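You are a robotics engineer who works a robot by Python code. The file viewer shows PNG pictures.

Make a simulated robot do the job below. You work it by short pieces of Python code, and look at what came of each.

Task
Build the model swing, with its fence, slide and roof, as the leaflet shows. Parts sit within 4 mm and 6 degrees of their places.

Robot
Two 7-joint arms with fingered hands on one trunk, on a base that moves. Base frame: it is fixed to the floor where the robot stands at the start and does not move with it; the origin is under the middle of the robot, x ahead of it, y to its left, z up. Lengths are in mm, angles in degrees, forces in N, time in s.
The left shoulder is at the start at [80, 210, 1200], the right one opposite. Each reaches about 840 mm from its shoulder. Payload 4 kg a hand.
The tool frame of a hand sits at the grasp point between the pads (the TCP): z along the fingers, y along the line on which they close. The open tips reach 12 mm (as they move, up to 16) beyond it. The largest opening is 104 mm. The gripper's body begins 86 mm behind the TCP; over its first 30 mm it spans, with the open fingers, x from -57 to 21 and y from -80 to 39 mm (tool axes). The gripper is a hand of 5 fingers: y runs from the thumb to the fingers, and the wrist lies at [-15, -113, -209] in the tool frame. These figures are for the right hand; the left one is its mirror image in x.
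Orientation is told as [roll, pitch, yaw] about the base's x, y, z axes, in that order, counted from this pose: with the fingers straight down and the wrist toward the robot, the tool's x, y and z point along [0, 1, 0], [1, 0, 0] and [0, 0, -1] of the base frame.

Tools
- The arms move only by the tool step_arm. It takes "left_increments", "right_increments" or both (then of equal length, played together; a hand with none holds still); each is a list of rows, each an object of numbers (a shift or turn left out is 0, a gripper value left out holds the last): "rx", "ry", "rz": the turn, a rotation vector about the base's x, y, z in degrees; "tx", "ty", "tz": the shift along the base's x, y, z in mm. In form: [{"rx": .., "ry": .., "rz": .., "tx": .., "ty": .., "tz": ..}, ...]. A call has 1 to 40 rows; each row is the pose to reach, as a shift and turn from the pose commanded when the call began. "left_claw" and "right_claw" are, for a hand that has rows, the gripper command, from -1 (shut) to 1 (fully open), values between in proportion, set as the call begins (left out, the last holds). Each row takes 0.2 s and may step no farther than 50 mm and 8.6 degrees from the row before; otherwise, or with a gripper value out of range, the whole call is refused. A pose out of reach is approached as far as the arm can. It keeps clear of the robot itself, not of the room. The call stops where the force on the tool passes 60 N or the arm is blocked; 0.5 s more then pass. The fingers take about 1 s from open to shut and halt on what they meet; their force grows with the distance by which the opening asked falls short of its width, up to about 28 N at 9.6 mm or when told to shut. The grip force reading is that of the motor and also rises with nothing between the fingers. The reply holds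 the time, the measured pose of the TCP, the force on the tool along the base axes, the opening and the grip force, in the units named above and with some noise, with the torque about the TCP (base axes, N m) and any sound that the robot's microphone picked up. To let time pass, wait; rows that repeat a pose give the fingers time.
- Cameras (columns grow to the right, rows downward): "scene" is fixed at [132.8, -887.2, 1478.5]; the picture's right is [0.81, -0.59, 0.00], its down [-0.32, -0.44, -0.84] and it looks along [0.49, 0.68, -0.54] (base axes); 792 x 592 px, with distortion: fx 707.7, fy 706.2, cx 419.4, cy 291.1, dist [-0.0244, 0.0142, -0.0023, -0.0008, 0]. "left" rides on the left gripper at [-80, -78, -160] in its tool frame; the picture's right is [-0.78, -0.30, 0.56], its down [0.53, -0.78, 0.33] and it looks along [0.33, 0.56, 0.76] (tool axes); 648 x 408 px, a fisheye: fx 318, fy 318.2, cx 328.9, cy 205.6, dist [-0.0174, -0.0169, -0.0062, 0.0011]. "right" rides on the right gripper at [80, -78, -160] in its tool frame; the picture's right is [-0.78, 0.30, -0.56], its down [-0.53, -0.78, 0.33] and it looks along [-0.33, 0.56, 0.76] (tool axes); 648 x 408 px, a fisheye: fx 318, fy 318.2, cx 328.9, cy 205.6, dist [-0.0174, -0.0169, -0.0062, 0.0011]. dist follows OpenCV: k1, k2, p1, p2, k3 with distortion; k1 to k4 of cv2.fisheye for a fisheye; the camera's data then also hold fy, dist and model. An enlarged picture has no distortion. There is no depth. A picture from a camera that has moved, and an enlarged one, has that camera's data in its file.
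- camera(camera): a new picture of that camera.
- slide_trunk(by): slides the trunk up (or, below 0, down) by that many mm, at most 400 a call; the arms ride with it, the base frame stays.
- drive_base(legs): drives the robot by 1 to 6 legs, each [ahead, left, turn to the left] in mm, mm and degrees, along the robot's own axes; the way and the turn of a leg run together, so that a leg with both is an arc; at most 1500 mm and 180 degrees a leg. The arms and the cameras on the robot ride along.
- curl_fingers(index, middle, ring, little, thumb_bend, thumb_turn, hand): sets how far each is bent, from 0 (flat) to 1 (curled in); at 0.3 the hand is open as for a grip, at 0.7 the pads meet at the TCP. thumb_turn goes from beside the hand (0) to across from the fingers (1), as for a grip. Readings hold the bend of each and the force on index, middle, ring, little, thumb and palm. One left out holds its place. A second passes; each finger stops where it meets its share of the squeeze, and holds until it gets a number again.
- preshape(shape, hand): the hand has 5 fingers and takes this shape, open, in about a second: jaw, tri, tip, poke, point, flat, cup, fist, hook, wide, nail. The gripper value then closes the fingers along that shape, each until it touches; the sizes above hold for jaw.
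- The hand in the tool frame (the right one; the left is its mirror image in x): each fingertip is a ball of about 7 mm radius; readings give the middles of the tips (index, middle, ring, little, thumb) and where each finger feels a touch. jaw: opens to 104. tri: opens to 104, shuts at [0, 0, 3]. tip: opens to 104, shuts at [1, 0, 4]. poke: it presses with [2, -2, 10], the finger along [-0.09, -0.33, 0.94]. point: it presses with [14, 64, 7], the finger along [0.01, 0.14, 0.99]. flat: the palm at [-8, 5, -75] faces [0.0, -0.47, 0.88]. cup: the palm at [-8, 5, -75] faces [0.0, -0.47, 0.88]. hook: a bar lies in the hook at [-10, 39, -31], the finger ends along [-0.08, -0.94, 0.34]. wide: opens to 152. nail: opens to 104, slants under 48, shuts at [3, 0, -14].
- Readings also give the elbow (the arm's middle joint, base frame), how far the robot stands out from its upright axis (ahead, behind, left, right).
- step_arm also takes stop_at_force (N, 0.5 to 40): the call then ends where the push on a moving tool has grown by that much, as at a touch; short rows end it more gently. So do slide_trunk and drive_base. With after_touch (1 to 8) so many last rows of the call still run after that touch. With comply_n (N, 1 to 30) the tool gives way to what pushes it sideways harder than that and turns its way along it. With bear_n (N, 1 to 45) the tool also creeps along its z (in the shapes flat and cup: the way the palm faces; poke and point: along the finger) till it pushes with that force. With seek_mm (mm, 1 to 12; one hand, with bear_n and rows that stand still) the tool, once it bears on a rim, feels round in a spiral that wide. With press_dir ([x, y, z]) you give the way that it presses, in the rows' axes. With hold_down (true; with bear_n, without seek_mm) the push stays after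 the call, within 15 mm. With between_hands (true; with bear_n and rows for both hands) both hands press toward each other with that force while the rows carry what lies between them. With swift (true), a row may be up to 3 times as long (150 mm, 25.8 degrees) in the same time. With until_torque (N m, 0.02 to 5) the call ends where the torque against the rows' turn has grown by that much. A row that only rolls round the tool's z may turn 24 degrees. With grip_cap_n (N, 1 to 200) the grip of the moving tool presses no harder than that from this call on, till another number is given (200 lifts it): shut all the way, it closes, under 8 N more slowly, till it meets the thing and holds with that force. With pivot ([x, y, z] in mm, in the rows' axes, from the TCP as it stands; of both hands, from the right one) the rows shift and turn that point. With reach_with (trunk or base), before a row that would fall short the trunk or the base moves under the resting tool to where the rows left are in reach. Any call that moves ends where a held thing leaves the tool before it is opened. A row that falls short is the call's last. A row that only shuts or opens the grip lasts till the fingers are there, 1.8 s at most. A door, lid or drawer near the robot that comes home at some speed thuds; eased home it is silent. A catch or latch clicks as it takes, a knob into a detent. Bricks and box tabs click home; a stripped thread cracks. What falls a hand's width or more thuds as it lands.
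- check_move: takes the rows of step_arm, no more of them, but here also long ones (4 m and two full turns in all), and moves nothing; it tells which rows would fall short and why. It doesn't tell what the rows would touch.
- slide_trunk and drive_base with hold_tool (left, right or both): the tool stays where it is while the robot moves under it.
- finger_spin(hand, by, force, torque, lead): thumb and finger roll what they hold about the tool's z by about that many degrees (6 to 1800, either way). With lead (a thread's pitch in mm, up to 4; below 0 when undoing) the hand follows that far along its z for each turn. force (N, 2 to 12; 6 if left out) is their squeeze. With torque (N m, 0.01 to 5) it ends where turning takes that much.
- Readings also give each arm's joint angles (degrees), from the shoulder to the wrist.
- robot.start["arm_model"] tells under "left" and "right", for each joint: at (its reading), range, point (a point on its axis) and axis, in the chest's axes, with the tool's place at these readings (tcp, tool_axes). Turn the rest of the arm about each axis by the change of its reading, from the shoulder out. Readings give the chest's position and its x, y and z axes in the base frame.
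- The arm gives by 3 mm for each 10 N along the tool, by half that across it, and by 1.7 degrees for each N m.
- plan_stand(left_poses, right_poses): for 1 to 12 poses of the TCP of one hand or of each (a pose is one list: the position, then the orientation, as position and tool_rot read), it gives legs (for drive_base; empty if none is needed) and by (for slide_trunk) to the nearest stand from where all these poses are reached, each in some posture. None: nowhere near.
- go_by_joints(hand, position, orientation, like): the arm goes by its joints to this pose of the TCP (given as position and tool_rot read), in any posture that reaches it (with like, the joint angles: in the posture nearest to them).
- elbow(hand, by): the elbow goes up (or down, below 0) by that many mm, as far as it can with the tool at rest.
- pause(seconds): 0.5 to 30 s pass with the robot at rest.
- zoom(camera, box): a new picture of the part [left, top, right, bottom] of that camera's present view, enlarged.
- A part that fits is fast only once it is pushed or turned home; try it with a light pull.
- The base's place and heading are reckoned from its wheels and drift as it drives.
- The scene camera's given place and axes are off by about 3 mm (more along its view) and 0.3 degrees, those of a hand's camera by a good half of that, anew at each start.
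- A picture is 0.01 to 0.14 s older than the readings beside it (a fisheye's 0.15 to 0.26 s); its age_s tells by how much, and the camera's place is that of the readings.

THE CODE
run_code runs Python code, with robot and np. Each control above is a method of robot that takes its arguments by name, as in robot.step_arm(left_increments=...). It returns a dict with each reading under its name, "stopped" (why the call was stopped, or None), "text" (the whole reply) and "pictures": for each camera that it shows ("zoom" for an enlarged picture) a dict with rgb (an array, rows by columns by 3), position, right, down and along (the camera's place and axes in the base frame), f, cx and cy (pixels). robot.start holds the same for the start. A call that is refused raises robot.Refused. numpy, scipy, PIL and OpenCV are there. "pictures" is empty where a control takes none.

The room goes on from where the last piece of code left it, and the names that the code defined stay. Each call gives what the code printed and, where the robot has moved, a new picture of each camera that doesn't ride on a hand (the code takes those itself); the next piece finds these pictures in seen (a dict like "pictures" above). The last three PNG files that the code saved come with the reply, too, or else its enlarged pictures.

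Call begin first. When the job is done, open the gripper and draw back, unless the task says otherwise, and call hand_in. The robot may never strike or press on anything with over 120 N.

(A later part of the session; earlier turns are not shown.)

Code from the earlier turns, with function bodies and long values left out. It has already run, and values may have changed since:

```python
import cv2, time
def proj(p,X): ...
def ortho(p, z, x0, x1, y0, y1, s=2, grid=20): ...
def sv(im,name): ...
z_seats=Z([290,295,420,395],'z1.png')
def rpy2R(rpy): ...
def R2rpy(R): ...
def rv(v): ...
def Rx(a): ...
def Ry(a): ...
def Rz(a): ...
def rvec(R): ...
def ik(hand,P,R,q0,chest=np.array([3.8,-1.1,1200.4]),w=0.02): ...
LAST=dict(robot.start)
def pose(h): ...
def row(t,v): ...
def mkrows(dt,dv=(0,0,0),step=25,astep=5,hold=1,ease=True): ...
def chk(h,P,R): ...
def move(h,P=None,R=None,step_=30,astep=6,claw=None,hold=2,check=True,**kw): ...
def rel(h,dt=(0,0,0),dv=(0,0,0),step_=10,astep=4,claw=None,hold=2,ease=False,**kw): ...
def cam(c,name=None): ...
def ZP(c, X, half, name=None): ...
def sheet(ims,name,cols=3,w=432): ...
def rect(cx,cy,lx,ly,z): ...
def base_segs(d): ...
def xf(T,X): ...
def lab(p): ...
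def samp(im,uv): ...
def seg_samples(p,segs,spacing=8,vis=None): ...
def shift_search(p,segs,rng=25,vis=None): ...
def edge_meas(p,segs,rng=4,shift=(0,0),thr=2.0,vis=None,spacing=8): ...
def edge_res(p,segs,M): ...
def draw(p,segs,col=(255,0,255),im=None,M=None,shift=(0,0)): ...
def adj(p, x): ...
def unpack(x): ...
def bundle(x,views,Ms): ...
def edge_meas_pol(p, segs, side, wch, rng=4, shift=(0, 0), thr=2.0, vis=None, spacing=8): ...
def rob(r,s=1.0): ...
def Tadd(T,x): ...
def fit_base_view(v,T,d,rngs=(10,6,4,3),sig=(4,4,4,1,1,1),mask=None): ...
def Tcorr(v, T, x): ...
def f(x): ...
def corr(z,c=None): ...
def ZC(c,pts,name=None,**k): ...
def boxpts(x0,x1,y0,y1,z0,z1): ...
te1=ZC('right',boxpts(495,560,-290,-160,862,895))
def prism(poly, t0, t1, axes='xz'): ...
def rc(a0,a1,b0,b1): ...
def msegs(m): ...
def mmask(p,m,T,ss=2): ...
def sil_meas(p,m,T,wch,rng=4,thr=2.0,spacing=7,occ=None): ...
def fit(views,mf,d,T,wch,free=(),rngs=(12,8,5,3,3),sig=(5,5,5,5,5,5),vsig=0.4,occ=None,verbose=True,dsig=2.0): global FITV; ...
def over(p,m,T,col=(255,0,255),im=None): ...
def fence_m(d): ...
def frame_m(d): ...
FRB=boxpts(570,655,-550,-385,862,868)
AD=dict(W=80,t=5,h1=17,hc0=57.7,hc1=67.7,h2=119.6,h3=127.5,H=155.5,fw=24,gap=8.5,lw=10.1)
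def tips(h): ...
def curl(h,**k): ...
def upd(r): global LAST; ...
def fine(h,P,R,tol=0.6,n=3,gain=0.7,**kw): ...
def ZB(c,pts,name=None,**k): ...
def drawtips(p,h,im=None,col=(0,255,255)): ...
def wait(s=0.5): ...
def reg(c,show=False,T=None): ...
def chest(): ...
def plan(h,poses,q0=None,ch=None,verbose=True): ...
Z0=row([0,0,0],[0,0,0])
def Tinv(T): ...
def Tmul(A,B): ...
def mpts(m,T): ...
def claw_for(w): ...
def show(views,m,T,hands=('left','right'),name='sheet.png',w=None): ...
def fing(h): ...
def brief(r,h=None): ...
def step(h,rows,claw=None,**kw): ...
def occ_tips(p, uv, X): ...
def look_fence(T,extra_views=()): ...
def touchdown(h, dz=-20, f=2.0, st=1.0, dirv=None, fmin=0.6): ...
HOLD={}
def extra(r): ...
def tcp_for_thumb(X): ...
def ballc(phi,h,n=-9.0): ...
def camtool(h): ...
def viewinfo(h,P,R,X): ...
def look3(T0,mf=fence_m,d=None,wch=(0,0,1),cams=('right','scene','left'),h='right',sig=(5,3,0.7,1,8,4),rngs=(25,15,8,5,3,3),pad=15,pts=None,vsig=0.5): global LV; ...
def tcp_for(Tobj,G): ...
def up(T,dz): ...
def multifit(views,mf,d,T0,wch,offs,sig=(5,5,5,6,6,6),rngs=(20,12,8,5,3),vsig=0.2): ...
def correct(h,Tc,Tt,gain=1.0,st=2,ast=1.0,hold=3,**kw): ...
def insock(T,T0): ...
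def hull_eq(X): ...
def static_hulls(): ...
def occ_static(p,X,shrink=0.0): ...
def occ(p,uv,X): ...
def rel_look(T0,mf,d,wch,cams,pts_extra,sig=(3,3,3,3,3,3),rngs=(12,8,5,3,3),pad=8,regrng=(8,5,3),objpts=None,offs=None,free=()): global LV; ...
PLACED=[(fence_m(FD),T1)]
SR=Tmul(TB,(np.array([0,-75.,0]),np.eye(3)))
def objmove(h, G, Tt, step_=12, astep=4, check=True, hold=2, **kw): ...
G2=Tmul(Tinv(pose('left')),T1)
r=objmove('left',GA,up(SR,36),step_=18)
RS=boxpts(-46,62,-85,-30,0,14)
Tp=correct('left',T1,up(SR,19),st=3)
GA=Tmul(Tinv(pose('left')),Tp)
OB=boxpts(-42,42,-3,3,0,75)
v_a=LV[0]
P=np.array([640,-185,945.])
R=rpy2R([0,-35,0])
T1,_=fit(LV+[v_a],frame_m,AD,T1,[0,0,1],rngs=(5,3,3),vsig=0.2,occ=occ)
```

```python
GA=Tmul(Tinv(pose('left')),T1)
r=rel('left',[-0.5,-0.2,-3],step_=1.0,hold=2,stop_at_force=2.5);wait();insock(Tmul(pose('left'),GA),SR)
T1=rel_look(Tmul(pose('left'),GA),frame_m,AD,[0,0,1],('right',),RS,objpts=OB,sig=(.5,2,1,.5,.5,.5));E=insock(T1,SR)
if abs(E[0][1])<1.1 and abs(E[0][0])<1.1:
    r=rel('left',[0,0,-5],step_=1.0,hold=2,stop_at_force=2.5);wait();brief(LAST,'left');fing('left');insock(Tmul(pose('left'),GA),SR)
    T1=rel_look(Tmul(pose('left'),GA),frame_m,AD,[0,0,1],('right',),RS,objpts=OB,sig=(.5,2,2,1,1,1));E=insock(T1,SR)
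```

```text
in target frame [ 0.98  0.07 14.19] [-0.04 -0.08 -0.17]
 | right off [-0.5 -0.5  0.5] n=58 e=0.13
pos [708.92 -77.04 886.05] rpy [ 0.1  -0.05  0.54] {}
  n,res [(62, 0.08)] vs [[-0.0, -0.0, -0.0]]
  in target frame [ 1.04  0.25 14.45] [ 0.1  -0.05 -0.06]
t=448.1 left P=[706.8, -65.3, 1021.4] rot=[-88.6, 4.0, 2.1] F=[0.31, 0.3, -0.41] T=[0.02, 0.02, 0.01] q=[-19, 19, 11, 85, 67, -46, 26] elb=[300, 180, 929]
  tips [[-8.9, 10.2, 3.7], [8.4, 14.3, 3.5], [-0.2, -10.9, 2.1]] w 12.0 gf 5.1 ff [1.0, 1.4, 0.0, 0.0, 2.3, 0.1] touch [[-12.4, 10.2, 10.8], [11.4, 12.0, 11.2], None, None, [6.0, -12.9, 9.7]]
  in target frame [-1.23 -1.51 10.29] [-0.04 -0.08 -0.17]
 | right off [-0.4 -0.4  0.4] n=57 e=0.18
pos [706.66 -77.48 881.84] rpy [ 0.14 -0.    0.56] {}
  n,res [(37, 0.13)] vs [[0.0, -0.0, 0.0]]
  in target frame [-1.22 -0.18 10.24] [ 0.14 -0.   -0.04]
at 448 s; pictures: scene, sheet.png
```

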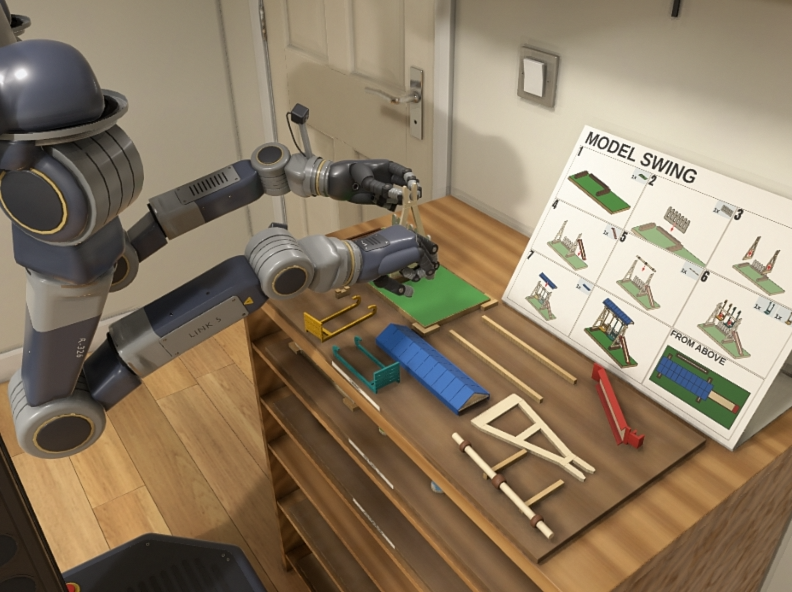

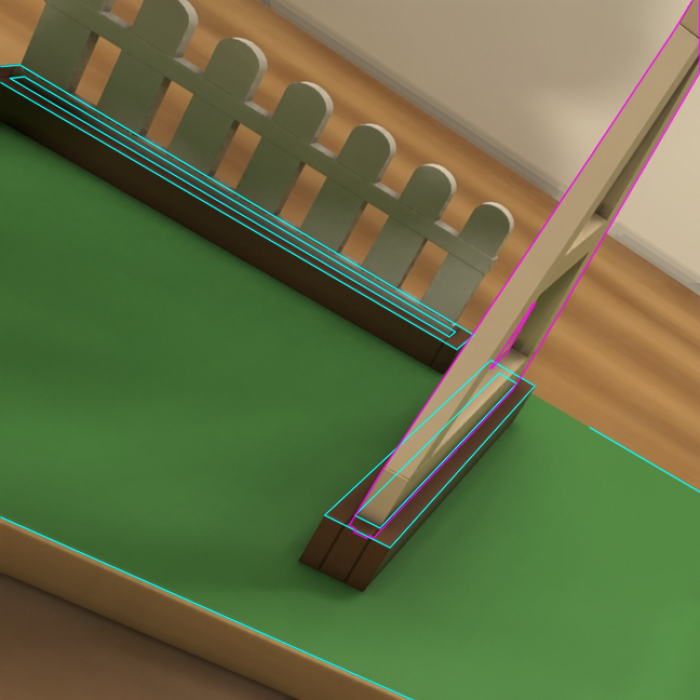

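```python
r=rel('left',[0.5,0.5,-9],step_=1.0,hold=2,stop_at_force=2.5);wait();brief(LAST,'left');fing('left');insock(Tmul(pose('left'),GA),SR)
OB2=boxpts(-42,42,-3,3,0,156)
T1=rel_look(Tmul(pose('left'),GA),frame_m,AD,[0,0,1],('right',),RS,objpts=OB2,sig=(.5,2,3,1,1,1));E=insock(T1,SR)
```

```text
t=451.3 left P=[707.7, -64.5, 1012.4] rot=[-88.6, 4.0, 2.1] F=[-0.08, -0.11, -0.19] T=[0.02, 0.02, -0.01] q=[-19, 19, 11, 84, 69, -45, 23] elb=[299, 178, 931]
  tips [[-8.9, 10.2, 3.7], [8.4, 14.3, 3.5], [0.2, -11.8, 2.1]] w 12.0 gf 5.0 ff [1.2, 1.2, 0.1, 0.0, 2.6, 0.0] touch [[-13.1, 9.4, 10.9], [11.6, 12.9, 11.5], None, None, [4.5, -13.5, 11.0]]
  in target frame [-0.33 -0.72  1.29] [-0.04 -0.08 -0.17]
 | right off [-1.2 -0.9  1.2] n=46 e=0.07
pos [707.58 -77.56 872.63] rpy [-0.99 -0.17  0.84] {}
  n,res [(46, 1.03)] vs [[-0.0, -0.0, 0.0]]
  in target frame [-0.31 -0.26  1.03] [-0.99 -0.17  0.24]
at 451 s; pictures: scene, sheet.png
```

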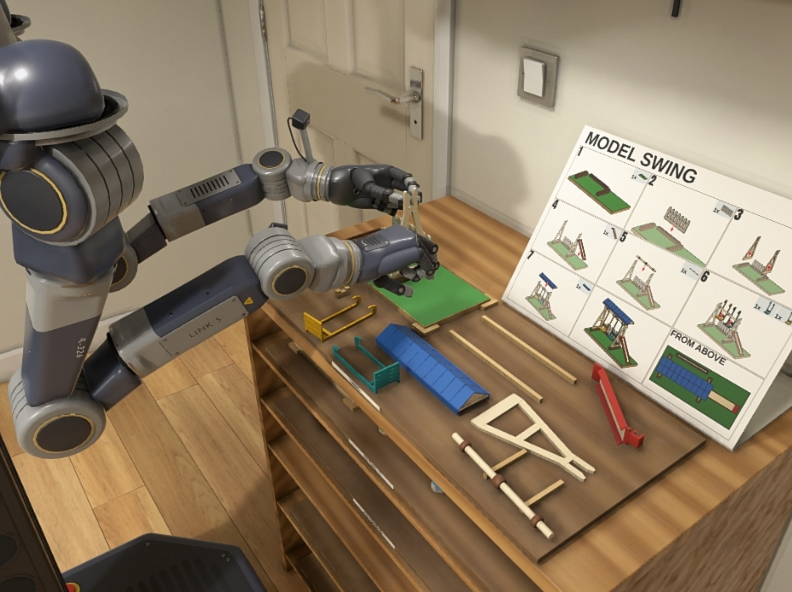

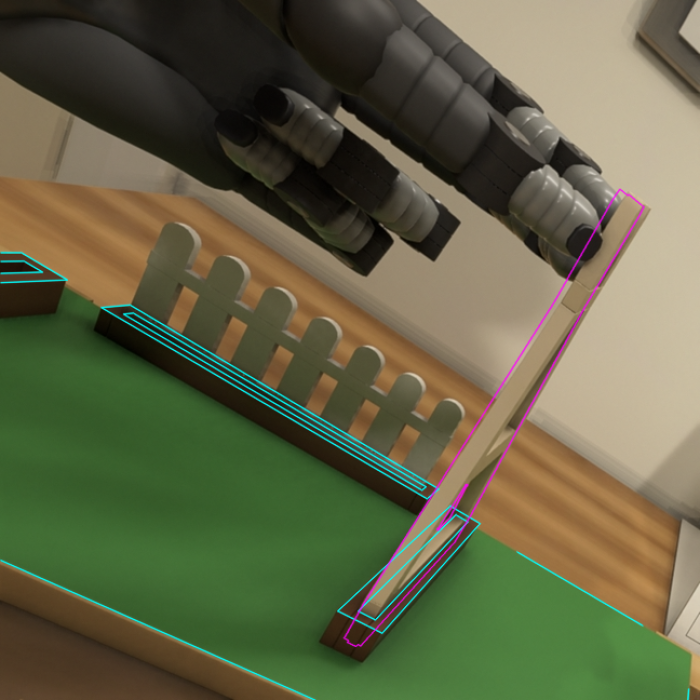

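```python
import inspect
def sil_meas(p,m,T,wch,rng=4,thr=2.0,spacing=7,occ=None):
    sg=xf(T,msegs(m));S=seg_samples(p,sg,spacing)
    if len(S)==0: return np.zeros((0,4))
    K=mmask(p,m,T);t=S[:,3:5];n=np.stack([-t[:,1],t[:,0]],1)
    def ins(dd):
        uv=np.round((S[:,1:3]+n*dd+0.5)*2-0.5).astype(int); return K[np.clip(uv[:,1],0,K.shape[0]-1),np.clip(uv[:,0],0,K.shape[1]-1)].astype(int)
    pol=ins(1.0)-ins(-1.0); ok=(pol!=0)&(ins(3)-ins(-3)==pol)
    if occ is not None: ok&=~occ(p,S[:,1:3],S[:,5:8])
    S=S[ok];pol=pol[ok];t=t[ok];n=n[ok];im=lab(p);uv=S[:,1:3]
    if len(S)==0: return np.zeros((0,4))
    ds=np.arange(-rng-1,rng+1.01,0.5)
    pr=sum(samp(im,uv[:,None]+n[:,None]*ds[None,:,None]+t[:,None]*k) for k in(-1.5,0,1.5))/3
    if wch is None: g=np.linalg.norm(pr[:,2:]-pr[:,:-2],axis=2)
    else:
        pr=(pr@np.array(wch,float))*pol[:,None];g=pr[:,2:]-pr[:,:-2]
    d=ds[1:-1];out=[]
    for k in range(len(S)):
        gk=g[k]; mm=np.where((gk[1:-1]>=gk[:-2])&(gk[1:-1]>gk[2:])&(gk[1:-1]>thr))[0]+1
        if len(mm)==0: continue
        j=mm[np.argmax((np.sqrt(gk[mm]) if wch is None else gk[mm])*np.exp(-0.5*(d[mm]/rng)**2))]
        dd=d[j]+0.25*(gk[j-1]-gk[j+1])/(gk[j-1]-2*gk[j]+gk[j+1]-1e-9)
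        out.append((S[k,0],*(uv[k]+n[k]*dd),gk[j]))
    return np.array(out).reshape(-1,4)
r=rel('left',[0,0.5,-2.5],step_=0.7,hold=2,stop_at_force=2.0);wait();brief(LAST,'left');fing('left');insock(Tmul(pose('left'),GA),SR)
r=step('left',[Z0]*6,claw=claw_for(38));fing('left');HOLD['left']=False
r=rel('left',[0,25,0],step_=4,hold=1)
move('left',[680,110,1080],rpy2R([-60,0,0]))
move('right',[640,-290,950],rpy2R([10,-25,10]));wait()
T1=rel_look(SR,frame_m,AD,None,('right','scene'),RS,sig=(1,1,3,2,1,1),rngs=(8,5,3,3));E=insock(T1,SR)
```

```text
t=453.2 left P=[708.6, -63.9, 1011.6] rot=[-88.6, 4.0, 2.1] F=[-0.14, 0.03, 0.89] T=[-0.04, 0.01, -0.01] q=[-19, 18, 11, 84, 69, -45, 23] elb=[301, 180, 929]
  tips [[-8.9, 10.2, 3.7], [8.4, 14.3, 3.5], [-0.7, -10.8, 1.9]] w 12.1 gf 4.8 ff [0.7, 1.1, 0.0, 0.0, 2.2, 0.1] touch [[-12.9, 10.6, 11.0], [9.3, 11.7, 11.4], None, None, [4.1, -12.5, 10.6]]
  in target frame [ 0.58 -0.13  0.49] [-0.04 -0.08 -0.17]
  tips [[-8.6, 24.6, 3.9], [8.6, 25.1, 4.1], [0.3, -26.8, 2.6]] w 36.4 gf 0.1 ff [0.0, 0.0, 0.0, 0.0, 0.1, 0.1] touch None
 | right off [1.2 0.6 0.8] n=110 e=0.15 | scene off [-0.3  0.2  0.1] n=80 e=0.16
pos [708.44 -77.31 872.48] rpy [-0.11  0.08  0.42] {}
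  n,res [(182, 0.42), (132, 0.45)] vs [[-0.0, -0.1, -0.1], [0.0, 0.1, 0.1]]
  in target frame [ 0.55 -0.02  0.88] [-0.11  0.08 -0.18]
at 462 s; pictures: scene, sheet.png
```

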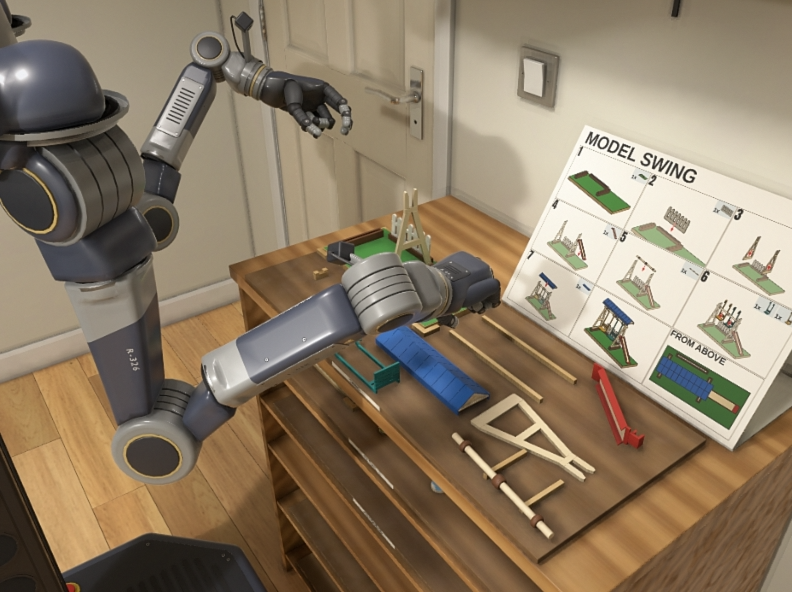

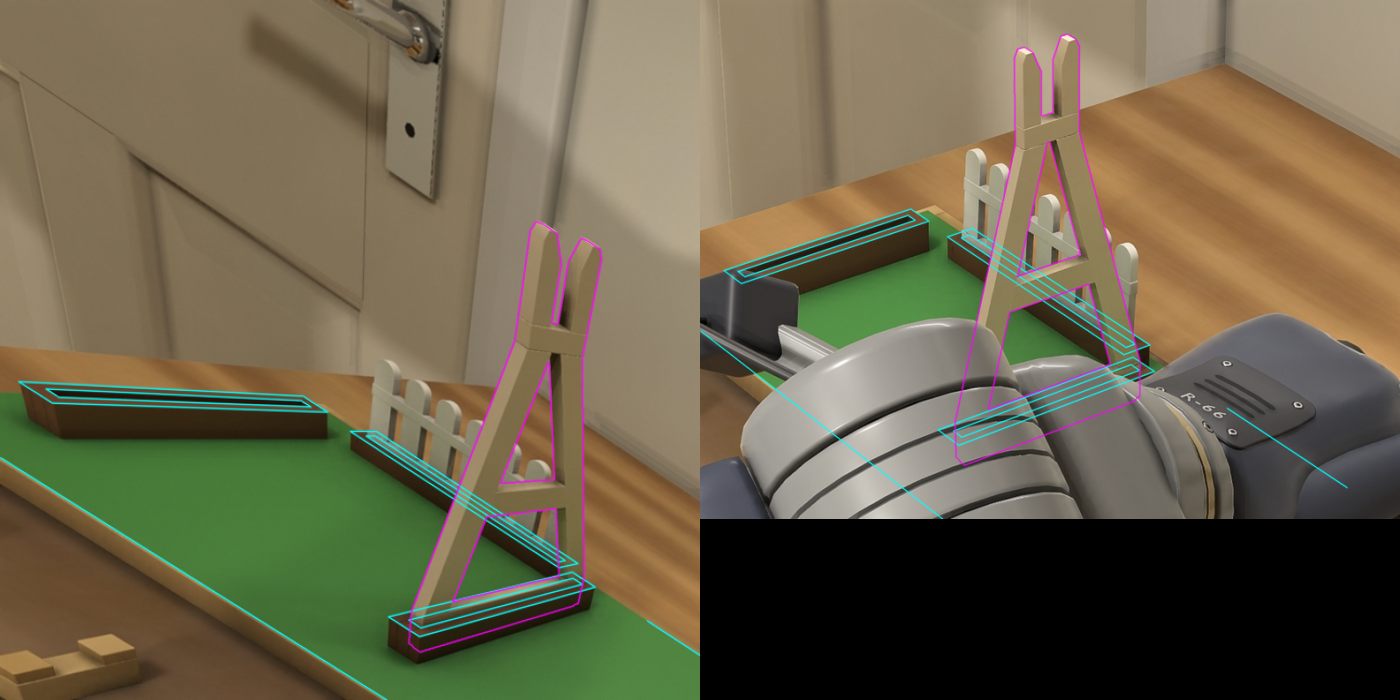

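```python
TF1=T1;PLACED.append((frame_m(AD),TF1));SH_=static_hulls()
move('left',[600,320,1080],rpy2R([-20,-10,0]),hold=0)
move('right',[650,-560,960],rpy2R([0,0,5]),claw=claw_for(32),grip_cap_n=200);wait();brief(LAST,'right')
b1=ZC('right',FRB);b2=ZC('scene',FRB)
TFB,_=fit([b1],frame_m,AD,(np.array([615.5,-388.5,863.5]),Rz(5)@Rx(90)),[0,0,1],sig=(3,3,.3,.2,.2,2),vsig=0.01,occ=occ)
G=xf(TFB,[0,0,137]);Rg=rpy2R([0,-1.0,5.0]);G[2]=874
move('right',G+[0,0,40],Rg);move('right',G+[0,0,12],Rg,step_=10);wait();fine('right',G+[0,0,12],Rg);wait();fing('right');brief(LAST,'right')
a1=ZC('right',xf(TFB,boxpts(-40,40,0,0,0,160)));T1,_=fit([a1],frame_m,AD,TFB,[0,0,1],sig=(3,3,.3,.2,.2,1),vsig=0.01,occ=occ)
t=tips('right')[[0,1,4]];print('local',(t-T1[0])@T1[1]);show([a1],frame_m(AD),T1,('right',))
```

```text
pose error [ 1.6  1.8 -0.3] [-0.1  -0.2  -0.22]
  pose error [-0.7 -2.7  0.9] [ 0.29  0.13 -0.1 ]
t=468.2 right P=[649.4, -562.7, 960.9] rot=[0.2, 0.1, 4.9] F=[-0.53, -0.46, 0.28] T=[-0.03, -0.02, 0.03] q=[62, 55, -23, 64, 46, -87, -40] elb=[328, -426, 1032]
pos [ 615.71 -388.65  863.65] rpy [89.98 -0.04  5.04] {}
  n,res [(231, 0.41)] vs [[-0.0, 0.0, -0.0]]
  pose error [-0.14  1.92 -0.7 ] [-0.1  -0.01  0.4 ]
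  at [ 626.7 -524.5  887.6] [-0.1 -1.   4.8] err [-1.04  0.62  1.6 ]
  tips [[8.4, 23.8, 4.0], [-8.3, 23.0, 4.0], [0.3, -24.9, 2.4]] w 31.4 gf 0.0 ff [0.0, 0.1, 0.1, 0.1, 0.1, 0.0] touch None
t=474.7 right P=[626.8, -524.5, 887.6] rot=[-0.1, -1.0, 4.8] F=[0.01, 0.07, 0.21] T=[0.01, 0.01, 0.01] q=[65, 40, -24, 73, 42, -81, -42] elb=[294, -374, 975]
pos [ 615.2  -387.73  863.86] rpy [89.94 -0.08  5.03] {}
  n,res [(244, 0.26)] vs [[0.0, -0.0, -0.0]]
local [[ 23.5   19.97 128.98]
 [ 22.63  19.97 145.68]
 [-25.26  20.79 136.89]]
at 475 s; pictures: scene, sheet.png
```

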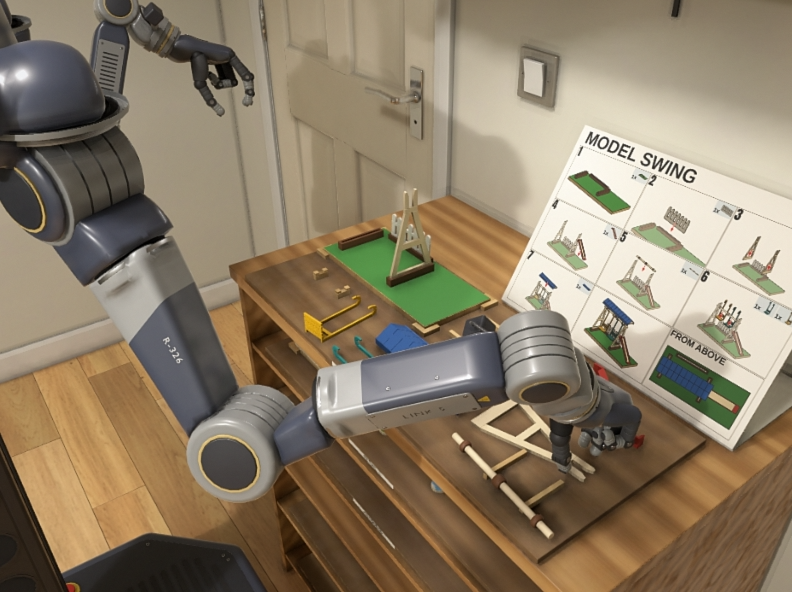

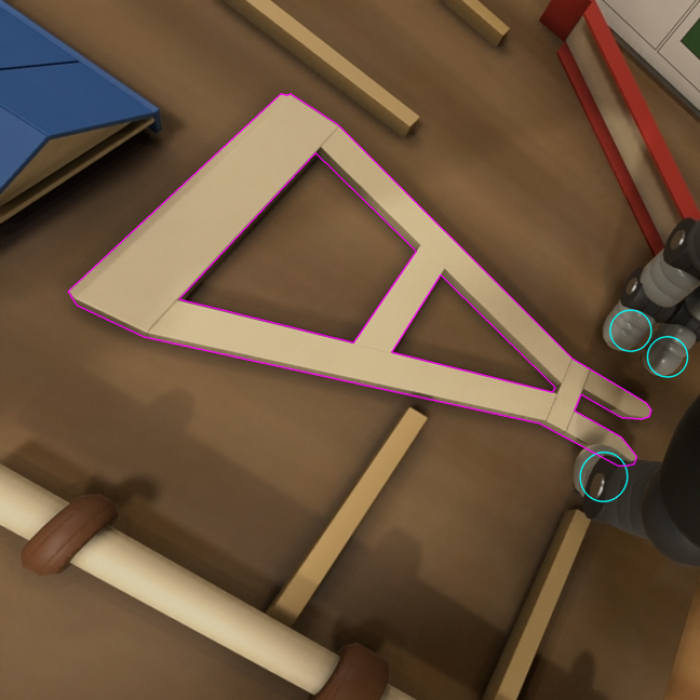

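```python
TFB=T1
r=rel('right',[1,0,-6],step_=2,stop_at_force=2.5)
r=touchdown('right',-11,2.0);brief(r,'right');fing('right');print(tips('right')[[0,1,4]])
r=step('right',[Z0]*8,claw=-1,grip_cap_n=5,bear_n=2);brief(r,'right');fing('right');HOLD['right']=True
for i in range(3):
    r=rel('right',[0,0,2.5],step_=2.5,hold=1);fing('right')
    if r['stopped']:break
wait(2);fing('right')
T1=look3((TFB[0]+[0,0,6],TFB[1]),frame_m,AD,cams=('right',),h='right',sig=(8,8,5,5,5,8),vsig=0.01)
```

```text
! stopped in row 9 (right hand): the force on the tool changed
  ! stopped in row 3 (right hand): the force on the tool changed
  ! stopped in row 3 (right hand): the force on the tool changed
  touchdown moved [-0.1 -0.2 -5.8] dF [0.13 0.31 0.07]
t=483.3 right P=[628.9, -524.4, 873.4] rot=[0.1, -1.0, 5.4] F=[0.13, 0.29, -0.08] T=[-0.03, -0.02, 0.01] q=[65, 39, -24, 72, 42, -80, -44] elb=[291, -371, 976]
  tips [[8.4, 23.8, 4.0], [-8.3, 23.0, 4.0], [0.3, -24.9, 2.4]] w 31.8 gf 0.0 ff [0.1, 0.0, 0.0, 0.1, 0.0, 0.1] touch None
[[ 651.87 -513.78  869.83]
 [ 652.64 -530.49  869.79]
 [ 604.13 -526.44  870.57]]
t=485.6 right P=[629.2, -524.0, 874.9] rot=[0.1, -1.0, 5.4] F=[-0.04, -0.09, 2.68] T=[0.01, -0.01, -0.02] q=[64, 39, -24, 72, 42, -80, -44] elb=[294, -371, 974]
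  tips [[9.1, 12.6, 2.9], [-8.1, 12.9, 3.0], [0.0, -12.1, 1.9]] w 15.6 gf 5.3 ff [0.4, 1.6, 0.0, 0.1, 3.2, 0.0] touch [[8.5, 9.6, 8.8], [-6.5, 10.7, 10.4], None, None, [-2.9, -13.0, 10.0]]
  tips [[8.6, 10.7, 3.4], [-8.1, 12.9, 3.0], [0.0, -12.1, 1.9]] w 15.6 gf 5.1 ff [0.1, 1.5, 0.1, 0.1, 1.6, 0.0] touch [None, [-5.2, 10.3, 9.3], None, None, [-5.6, -14.5, 10.0]]
  tips [[8.6, 10.7, 3.4], [-8.1, 12.9, 3.0], [0.0, -12.1, 1.9]] w 15.6 gf 5.2 ff [0.1, 1.7, 0.1, 0.1, 1.5, 0.1] touch [None, [-5.8, 10.6, 10.2], None, None, [-5.1, -13.6, 9.9]]
  tips [[8.6, 10.7, 3.4], [-8.1, 12.9, 3.0], [0.0, -12.1, 1.9]] w 15.6 gf 5.0 ff [0.0, 1.7, 0.0, 0.1, 1.4, 0.0] touch [None, [-5.7, 9.5, 10.4], None, None, [-5.7, -13.9, 9.9]]
  tips [[8.6, 10.7, 3.4], [-8.1, 12.9, 3.0], [0.0, -12.1, 1.9]] w 15.6 gf 5.1 ff [0.0, 1.8, 0.0, 0.0, 1.3, 0.1] touch [None, [-6.1, 9.4, 10.0], None, None, [-5.9, -14.1, 9.7]]
pos [ 613.79 -389.71  865.54] rpy [87.49 -0.07  5.26] {}
  n,res [(219, 0.27)] vs [[0.0, 0.0, 0.0]]
  tips local [[13.5, 6.3, 126.7], [15.7, 6.0, 143.4], [-9.3, 7.0, 135.4]]
at 489 s; pictures: scene, sheet.png
```

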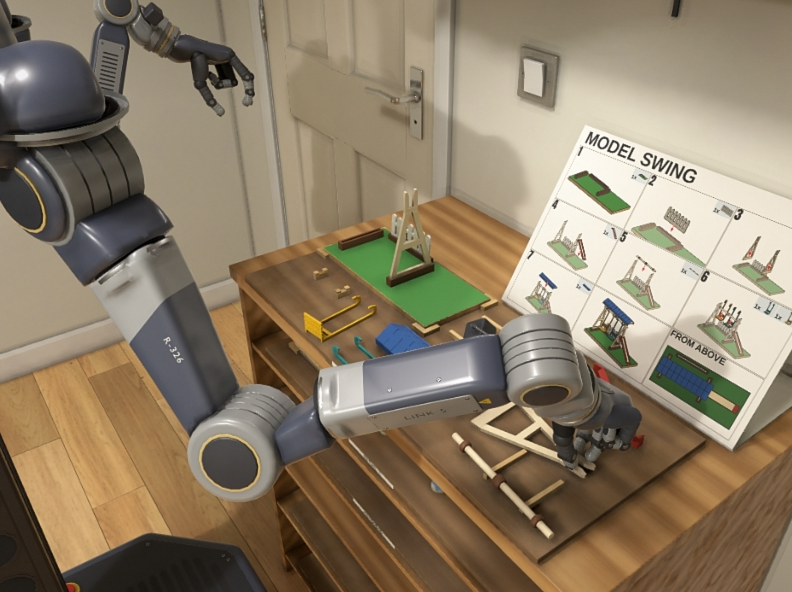

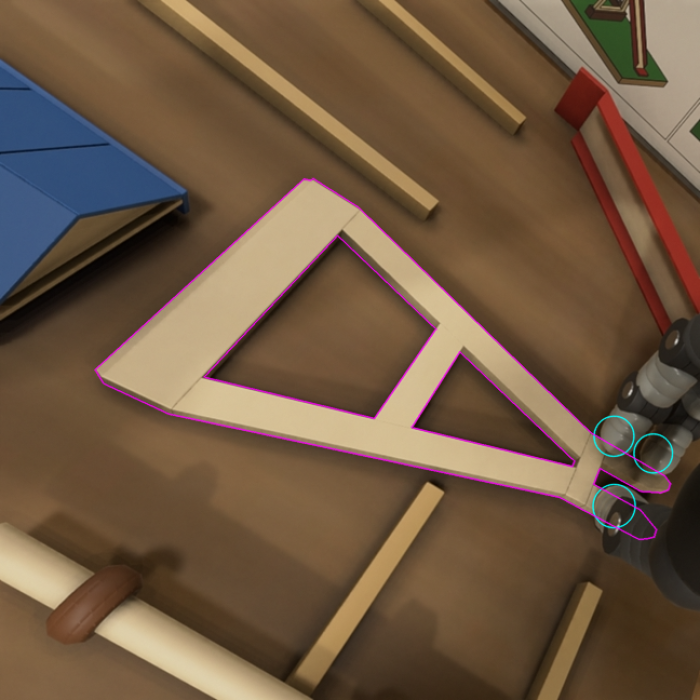

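```python
r=rel('right',[0,0,-6.5],step_=2,hold=2,stop_at_force=2.5);fing('right');brief(r,'right')
r=step('right',[Z0]*8,claw=-1,grip_cap_n=9,bear_n=1.5);brief(r,'right');fing('right')
for i in range(3):
    r=rel('right',[0,0,3],step_=3,hold=1);fing('right')
    if r['stopped']:break
wait(2);fing('right')
T1=look3((TFB[0]+[-1,-1,6],TFB[1]),frame_m,AD,cams=('right',),h='right',sig=(8,8,5,5,5,8),vsig=0.01)
```

```text
tips [[8.6, 10.7, 3.4], [-8.1, 12.9, 3.0], [0.0, -12.1, 1.9]] w 15.6 gf 4.2 ff [0.0, 1.8, 0.1, 0.1, 2.4, 0.0] touch [None, [-4.3, 10.5, 10.0], None, None, [-3.9, -13.5, 9.8]]
t=490.7 right P=[627.8, -523.9, 875.3] rot=[0.1, -1.0, 5.4] F=[-0.18, -0.46, 1.4] T=[-0.02, 0.02, 0.01] q=[64, 39, -24, 72, 42, -80, -44] elb=[296, -372, 973]
t=492.5 right P=[627.8, -524.0, 875.3] rot=[0.1, -1.0, 5.4] F=[0.15, -0.71, 1.41] T=[0.03, 0.01, -0.02] q=[64, 39, -24, 72, 42, -80, -44] elb=[293, -375, 976]
  tips [[7.7, 10.1, 3.1], [-8.1, 12.9, 3.0], [0.0, -12.1, 1.9]] w 15.6 gf 9.5 ff [2.1, 3.7, 0.1, 0.0, 5.2, 0.0] touch [[11.9, 9.7, 9.8], [-5.1, 9.9, 9.6], None, None, [-4.6, -13.5, 10.1]]
  tips [[7.7, 10.1, 3.1], [-8.1, 12.9, 3.0], [-0.9, -12.5, 1.8]] w 15.5 gf 9.5 ff [1.2, 4.0, 0.0, 0.0, 5.1, 0.0] touch [[13.4, 8.5, 10.2], [-5.4, 9.9, 10.2], None, None, [-6.0, -14.3, 9.8]]
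  tips [[7.7, 10.1, 3.1], [-8.1, 12.9, 3.0], [-0.9, -12.5, 1.8]] w 15.5 gf 9.2 ff [1.2, 4.1, 0.0, 0.1, 5.1, 0.0] touch [[13.5, 9.1, 9.6], [-6.5, 10.2, 9.9], None, None, [-6.4, -14.4, 9.8]]
  tips [[7.7, 10.1, 3.1], [-8.1, 12.9, 3.0], [-0.9, -12.5, 1.8]] w 15.5 gf 9.1 ff [1.2, 3.9, 0.0, 0.0, 5.2, 0.1] touch [[12.5, 9.2, 9.9], [-6.0, 10.3, 9.9], None, None, [-5.1, -13.4, 9.9]]
  tips [[7.7, 10.1, 3.1], [-8.1, 12.9, 3.0], [-0.9, -12.5, 1.8]] w 15.5 gf 9.6 ff [1.2, 4.0, 0.0, 0.1, 5.1, 0.0] touch [[12.4, 8.9, 9.5], [-5.3, 9.9, 10.2], None, None, [-6.7, -13.4, 9.7]]
pos [ 607.39 -389.79  870.16] rpy [89.31  0.95  7.86] {}
  n,res [(217, 0.19)] vs [[0.0, 0.0, -0.0]]
  tips local [[11.6, 8.1, 129.1], [13.7, 8.0, 145.0], [-11.4, 8.5, 136.7]]
at 497 s; pictures: scene, sheet.png
```

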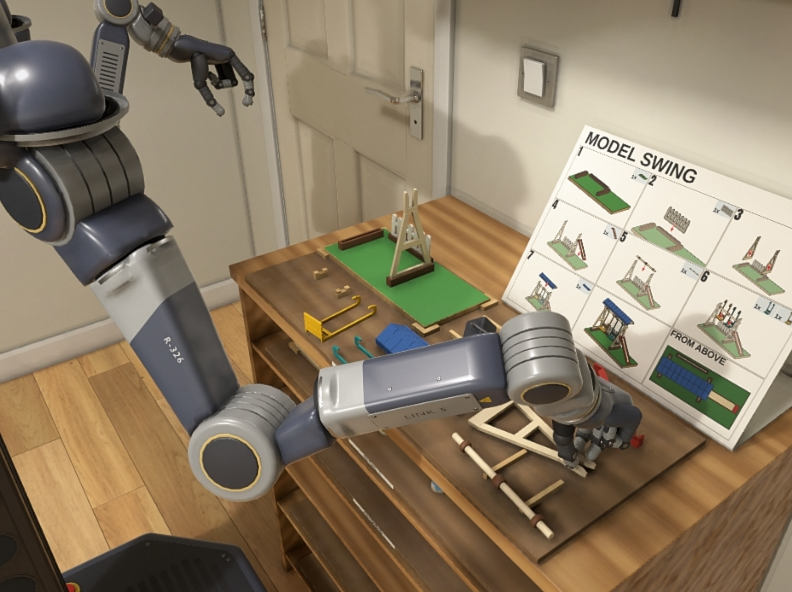

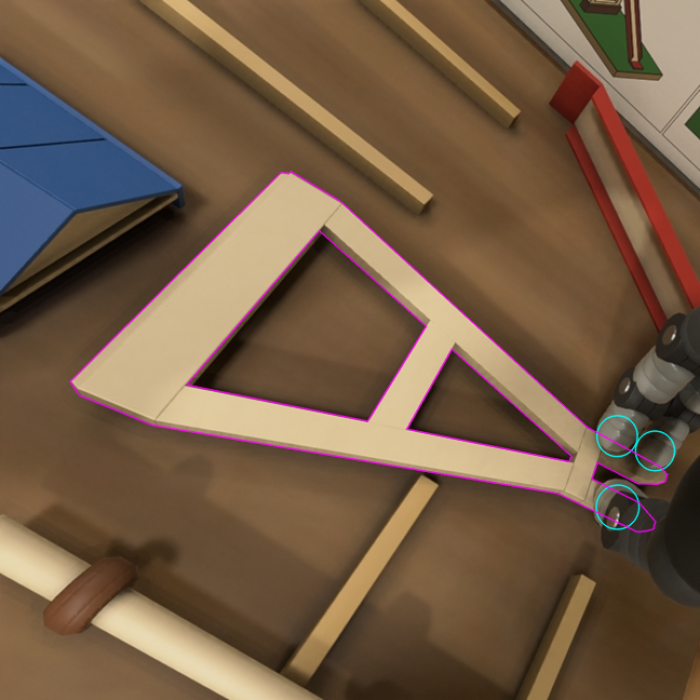

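```python
GB=Tmul(Tinv(pose('right')),T1)
r=objmove('right',GB,(T1[0]+[-3,-3,44],T1[1]),step_=6);fing('right')
if not r['stopped']:
    r=objmove('right',GB,(np.array([560,-160,914.]),Rz(0.6)@Rx(90)),step_=14);fing('right');brief(r,'right')
if not r['stopped']:
    r=objmove('right',GB,(np.array([535,81,914.]),Rz(0.6)@Rx(90)),step_=14);fing('right');brief(r,'right')
wait()
T1=look3(Tmul(pose('right'),GB),frame_m,AD,cams=('right',),h='right',sig=(8,8,5,5,5,8),vsig=0.01)
```

```text
tips [[7.7, 10.1, 3.1], [-8.1, 12.9, 3.0], [-0.9, -12.5, 1.8]] w 15.5 gf 9.4 ff [1.2, 4.0, 0.1, 0.0, 5.1, 0.0] touch [[14.0, 8.6, 9.7], [-5.6, 10.9, 9.3], None, None, [-6.2, -14.0, 10.1]]
  tips [[7.7, 10.1, 3.1], [-8.1, 12.9, 3.0], [-0.9, -12.5, 1.8]] w 15.5 gf 9.3 ff [1.1, 4.0, 0.1, 0.1, 4.9, 0.1] touch [[13.5, 9.4, 10.1], [-7.2, 10.3, 9.3], None, None, [-5.8, -14.0, 9.7]]
t=506.2 right P=[563.4, -296.6, 925.4] rot=[0.8, -1.8, -1.9] F=[0.06, 0.11, 0.0] T=[-0.03, -0.03, -0.01] q=[55, 10, -32, 123, 18, -93, -12] elb=[236, -245, 920]
  ! stopped in row 16 (right hand): the held thing left the tool; the commanded pose is now the measured one
  tips [[8.3, 6.5, 4.3], [-9.3, 6.2, 4.4], [-0.5, -10.4, 2.8]] w 0.8 gf 0.0 ff [0.0, 0.1, 0.0, 0.1, 0.1, 0.1] touch None
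t=509.8 right P=[546.5, -162.3, 924.9] rot=[0.9, -1.8, -2.0] F=[0.5, 0.2, -1.3] T=[0.01, 0.0, -0.01] q=[36, 2, -46, 130, -5, -93, 11] elb=[218, -223, 918]
pos [554.08 -28.23 913.42] rpy [92.18 -0.67 -5.  ] {}
  n,res [(75, 0.7)] vs [[-0.0, 0.0, 0.0]]
  tips local [[8.4, 12.3, 125.2], [8.0, 13.9, 142.2], [1.1, 14.8, 134.3]]
at 510 s; pictures: scene, sheet.png
```

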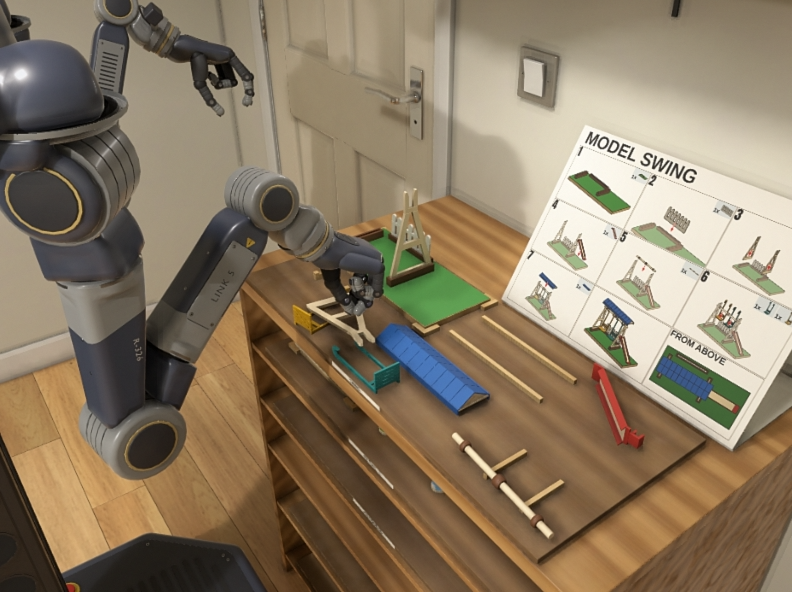

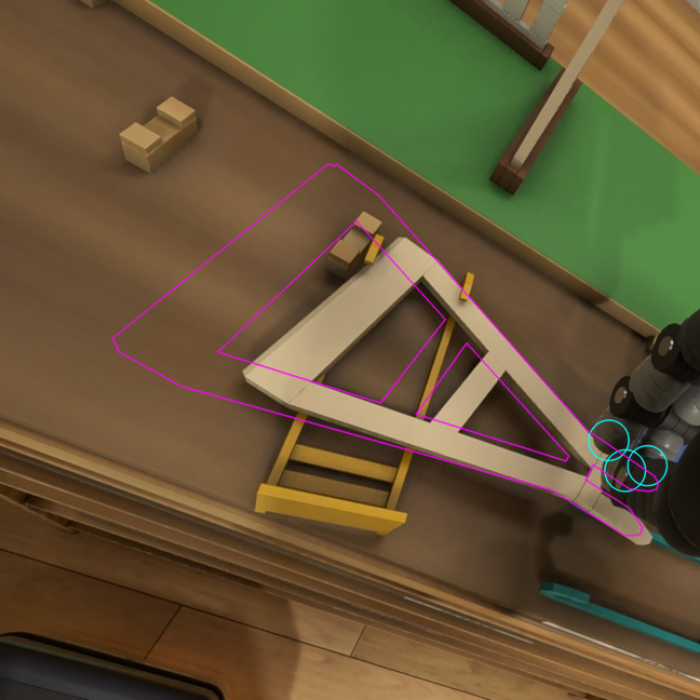

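```python
HOLD['right']=False
r=rel('right',[0,0,40],step_=8,hold=1)
r=move('right',[620,-230,985],rpy2R([5,-5,0]),claw=claw_for(32),grip_cap_n=200);wait()
REG=boxpts(480,625,-215,-30,861,895)
g1=ZC('right',REG,'z1.png');g2=ZC('scene',REG,'z2.png')
sv(ortho(g1,870,470,640,-240,-10,4,10),'o1.png')
```

```text
at 514 s; pictures: scene, z1.png, z2.png, o1.png
```

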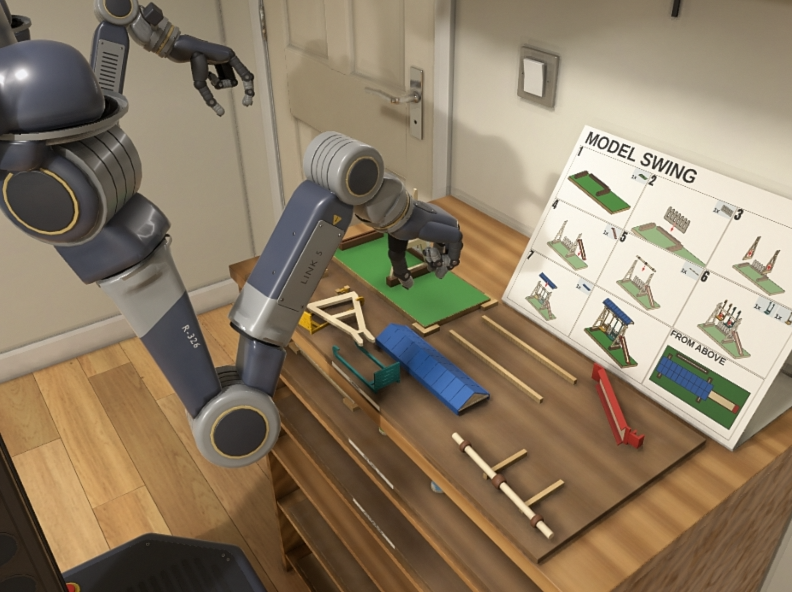

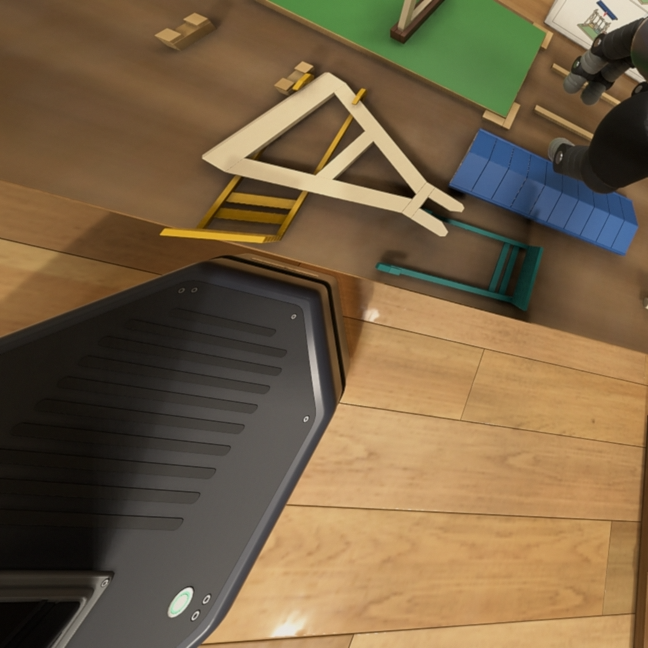

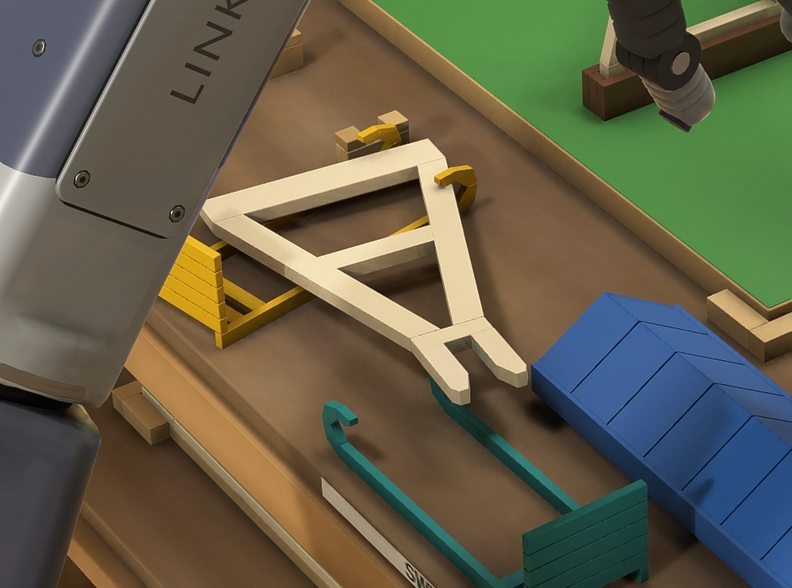

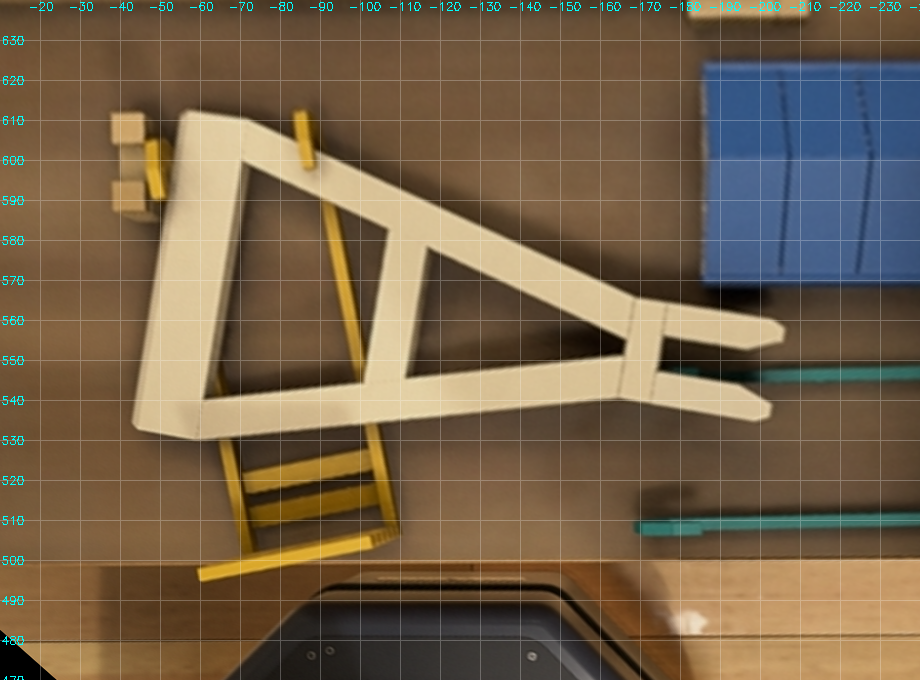

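```python
T1=multifit([g1,g2],frame_m,AD,(np.array([572,-51,868.]),Rz(-9)@Rx(85)),[0,0,1],[(0,0,0,0,0,0),(0,0,0,0,5,0),(0,0,2,0,-3,0)],vsig=0.5)
TFB=T1;print(xf(T1,[[0,0,0],[40,0,0],[-40,0,0],[0,0,100],[0,0,155]]))
show([g1,g2],frame_m(AD),T1,())
def planeview(p,O,a,b,a0,a1,b0,b1,s=8,grid=5):
    # picture of the plane O + u a + v b; u to the right, v up
    W=int((a1-a0)*s);H=int((b1-b0)*s);U,V=np.meshgrid(a0+np.arange(W)/s,b1-np.arange(H)/s)
    X=np.asarray(O)+U.reshape(-1,1)*np.asarray(a)+V.reshape(-1,1)*np.asarray(b);uv=proj(p,X).astype(np.float32)
    im=np.ascontiguousarray(cv2.remap(p['rgb'],uv[:,0].reshape(H,W),uv[:,1].reshape(H,W),cv2.INTER_CUBIC));ov=im.copy()
    for u in np.arange(np.ceil(a0/grid)*grid,a1,grid): cv2.line(ov,(int((u-a0)*s),0),(int((u-a0)*s),H),(255,255,255),1)
    for v in np.arange(np.ceil(b0/grid)*grid,b1,grid): cv2.line(ov,(0,int((b1-v)*s)),(W,int((b1-v)*s)),(255,255,255),1)
    im=cv2.addWeighted(ov,0.2,im,0.8,0)
    for u in np.arange(np.ceil(a0/grid/2)*grid*2,a1,grid*2): cv2.putText(im,str(int(u)),(int((u-a0)*s)-8,10),cv2.FONT_HERSHEY_SIMPLEX,0.38,(0,255,255),1)
    for v in np.arange(np.ceil(b0/grid)*grid,b1,grid): cv2.putText(im,str(int(v)),(1,int((b1-v)*s)+4),cv2.FONT_HERSHEY_SIMPLEX,0.38,(0,255,255),1)
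    return im
zse=corr(z_seats,'scene')
sv(np.vstack([planeview(zse,[506.8,0,861],[0,-1,0],[0,0,1],160,295,-4,36,9),]),'o1.png')
sv(ortho(te1,865,490,570,-295,-160,8,5),'o2.png')
```

```text
[433, 430, 428]
pos [572.09 -49.63 869.06] rpy [84.02 -1.63 -9.67] {}
  n,res [(269, 0.34), (234, 0.31)] vs [[-0.4, -0.2, -0.5], [0.4, 0.2, 0.5]]
[[ 572.09  -49.63  869.06]
 [ 611.5   -56.34  870.2 ]
 [ 532.67  -42.91  867.93]
 [ 555.09 -147.62  879.48]
 [ 545.74 -201.51  885.21]]
at 514 s; pictures: sheet.png, o1.png, o2.png
```

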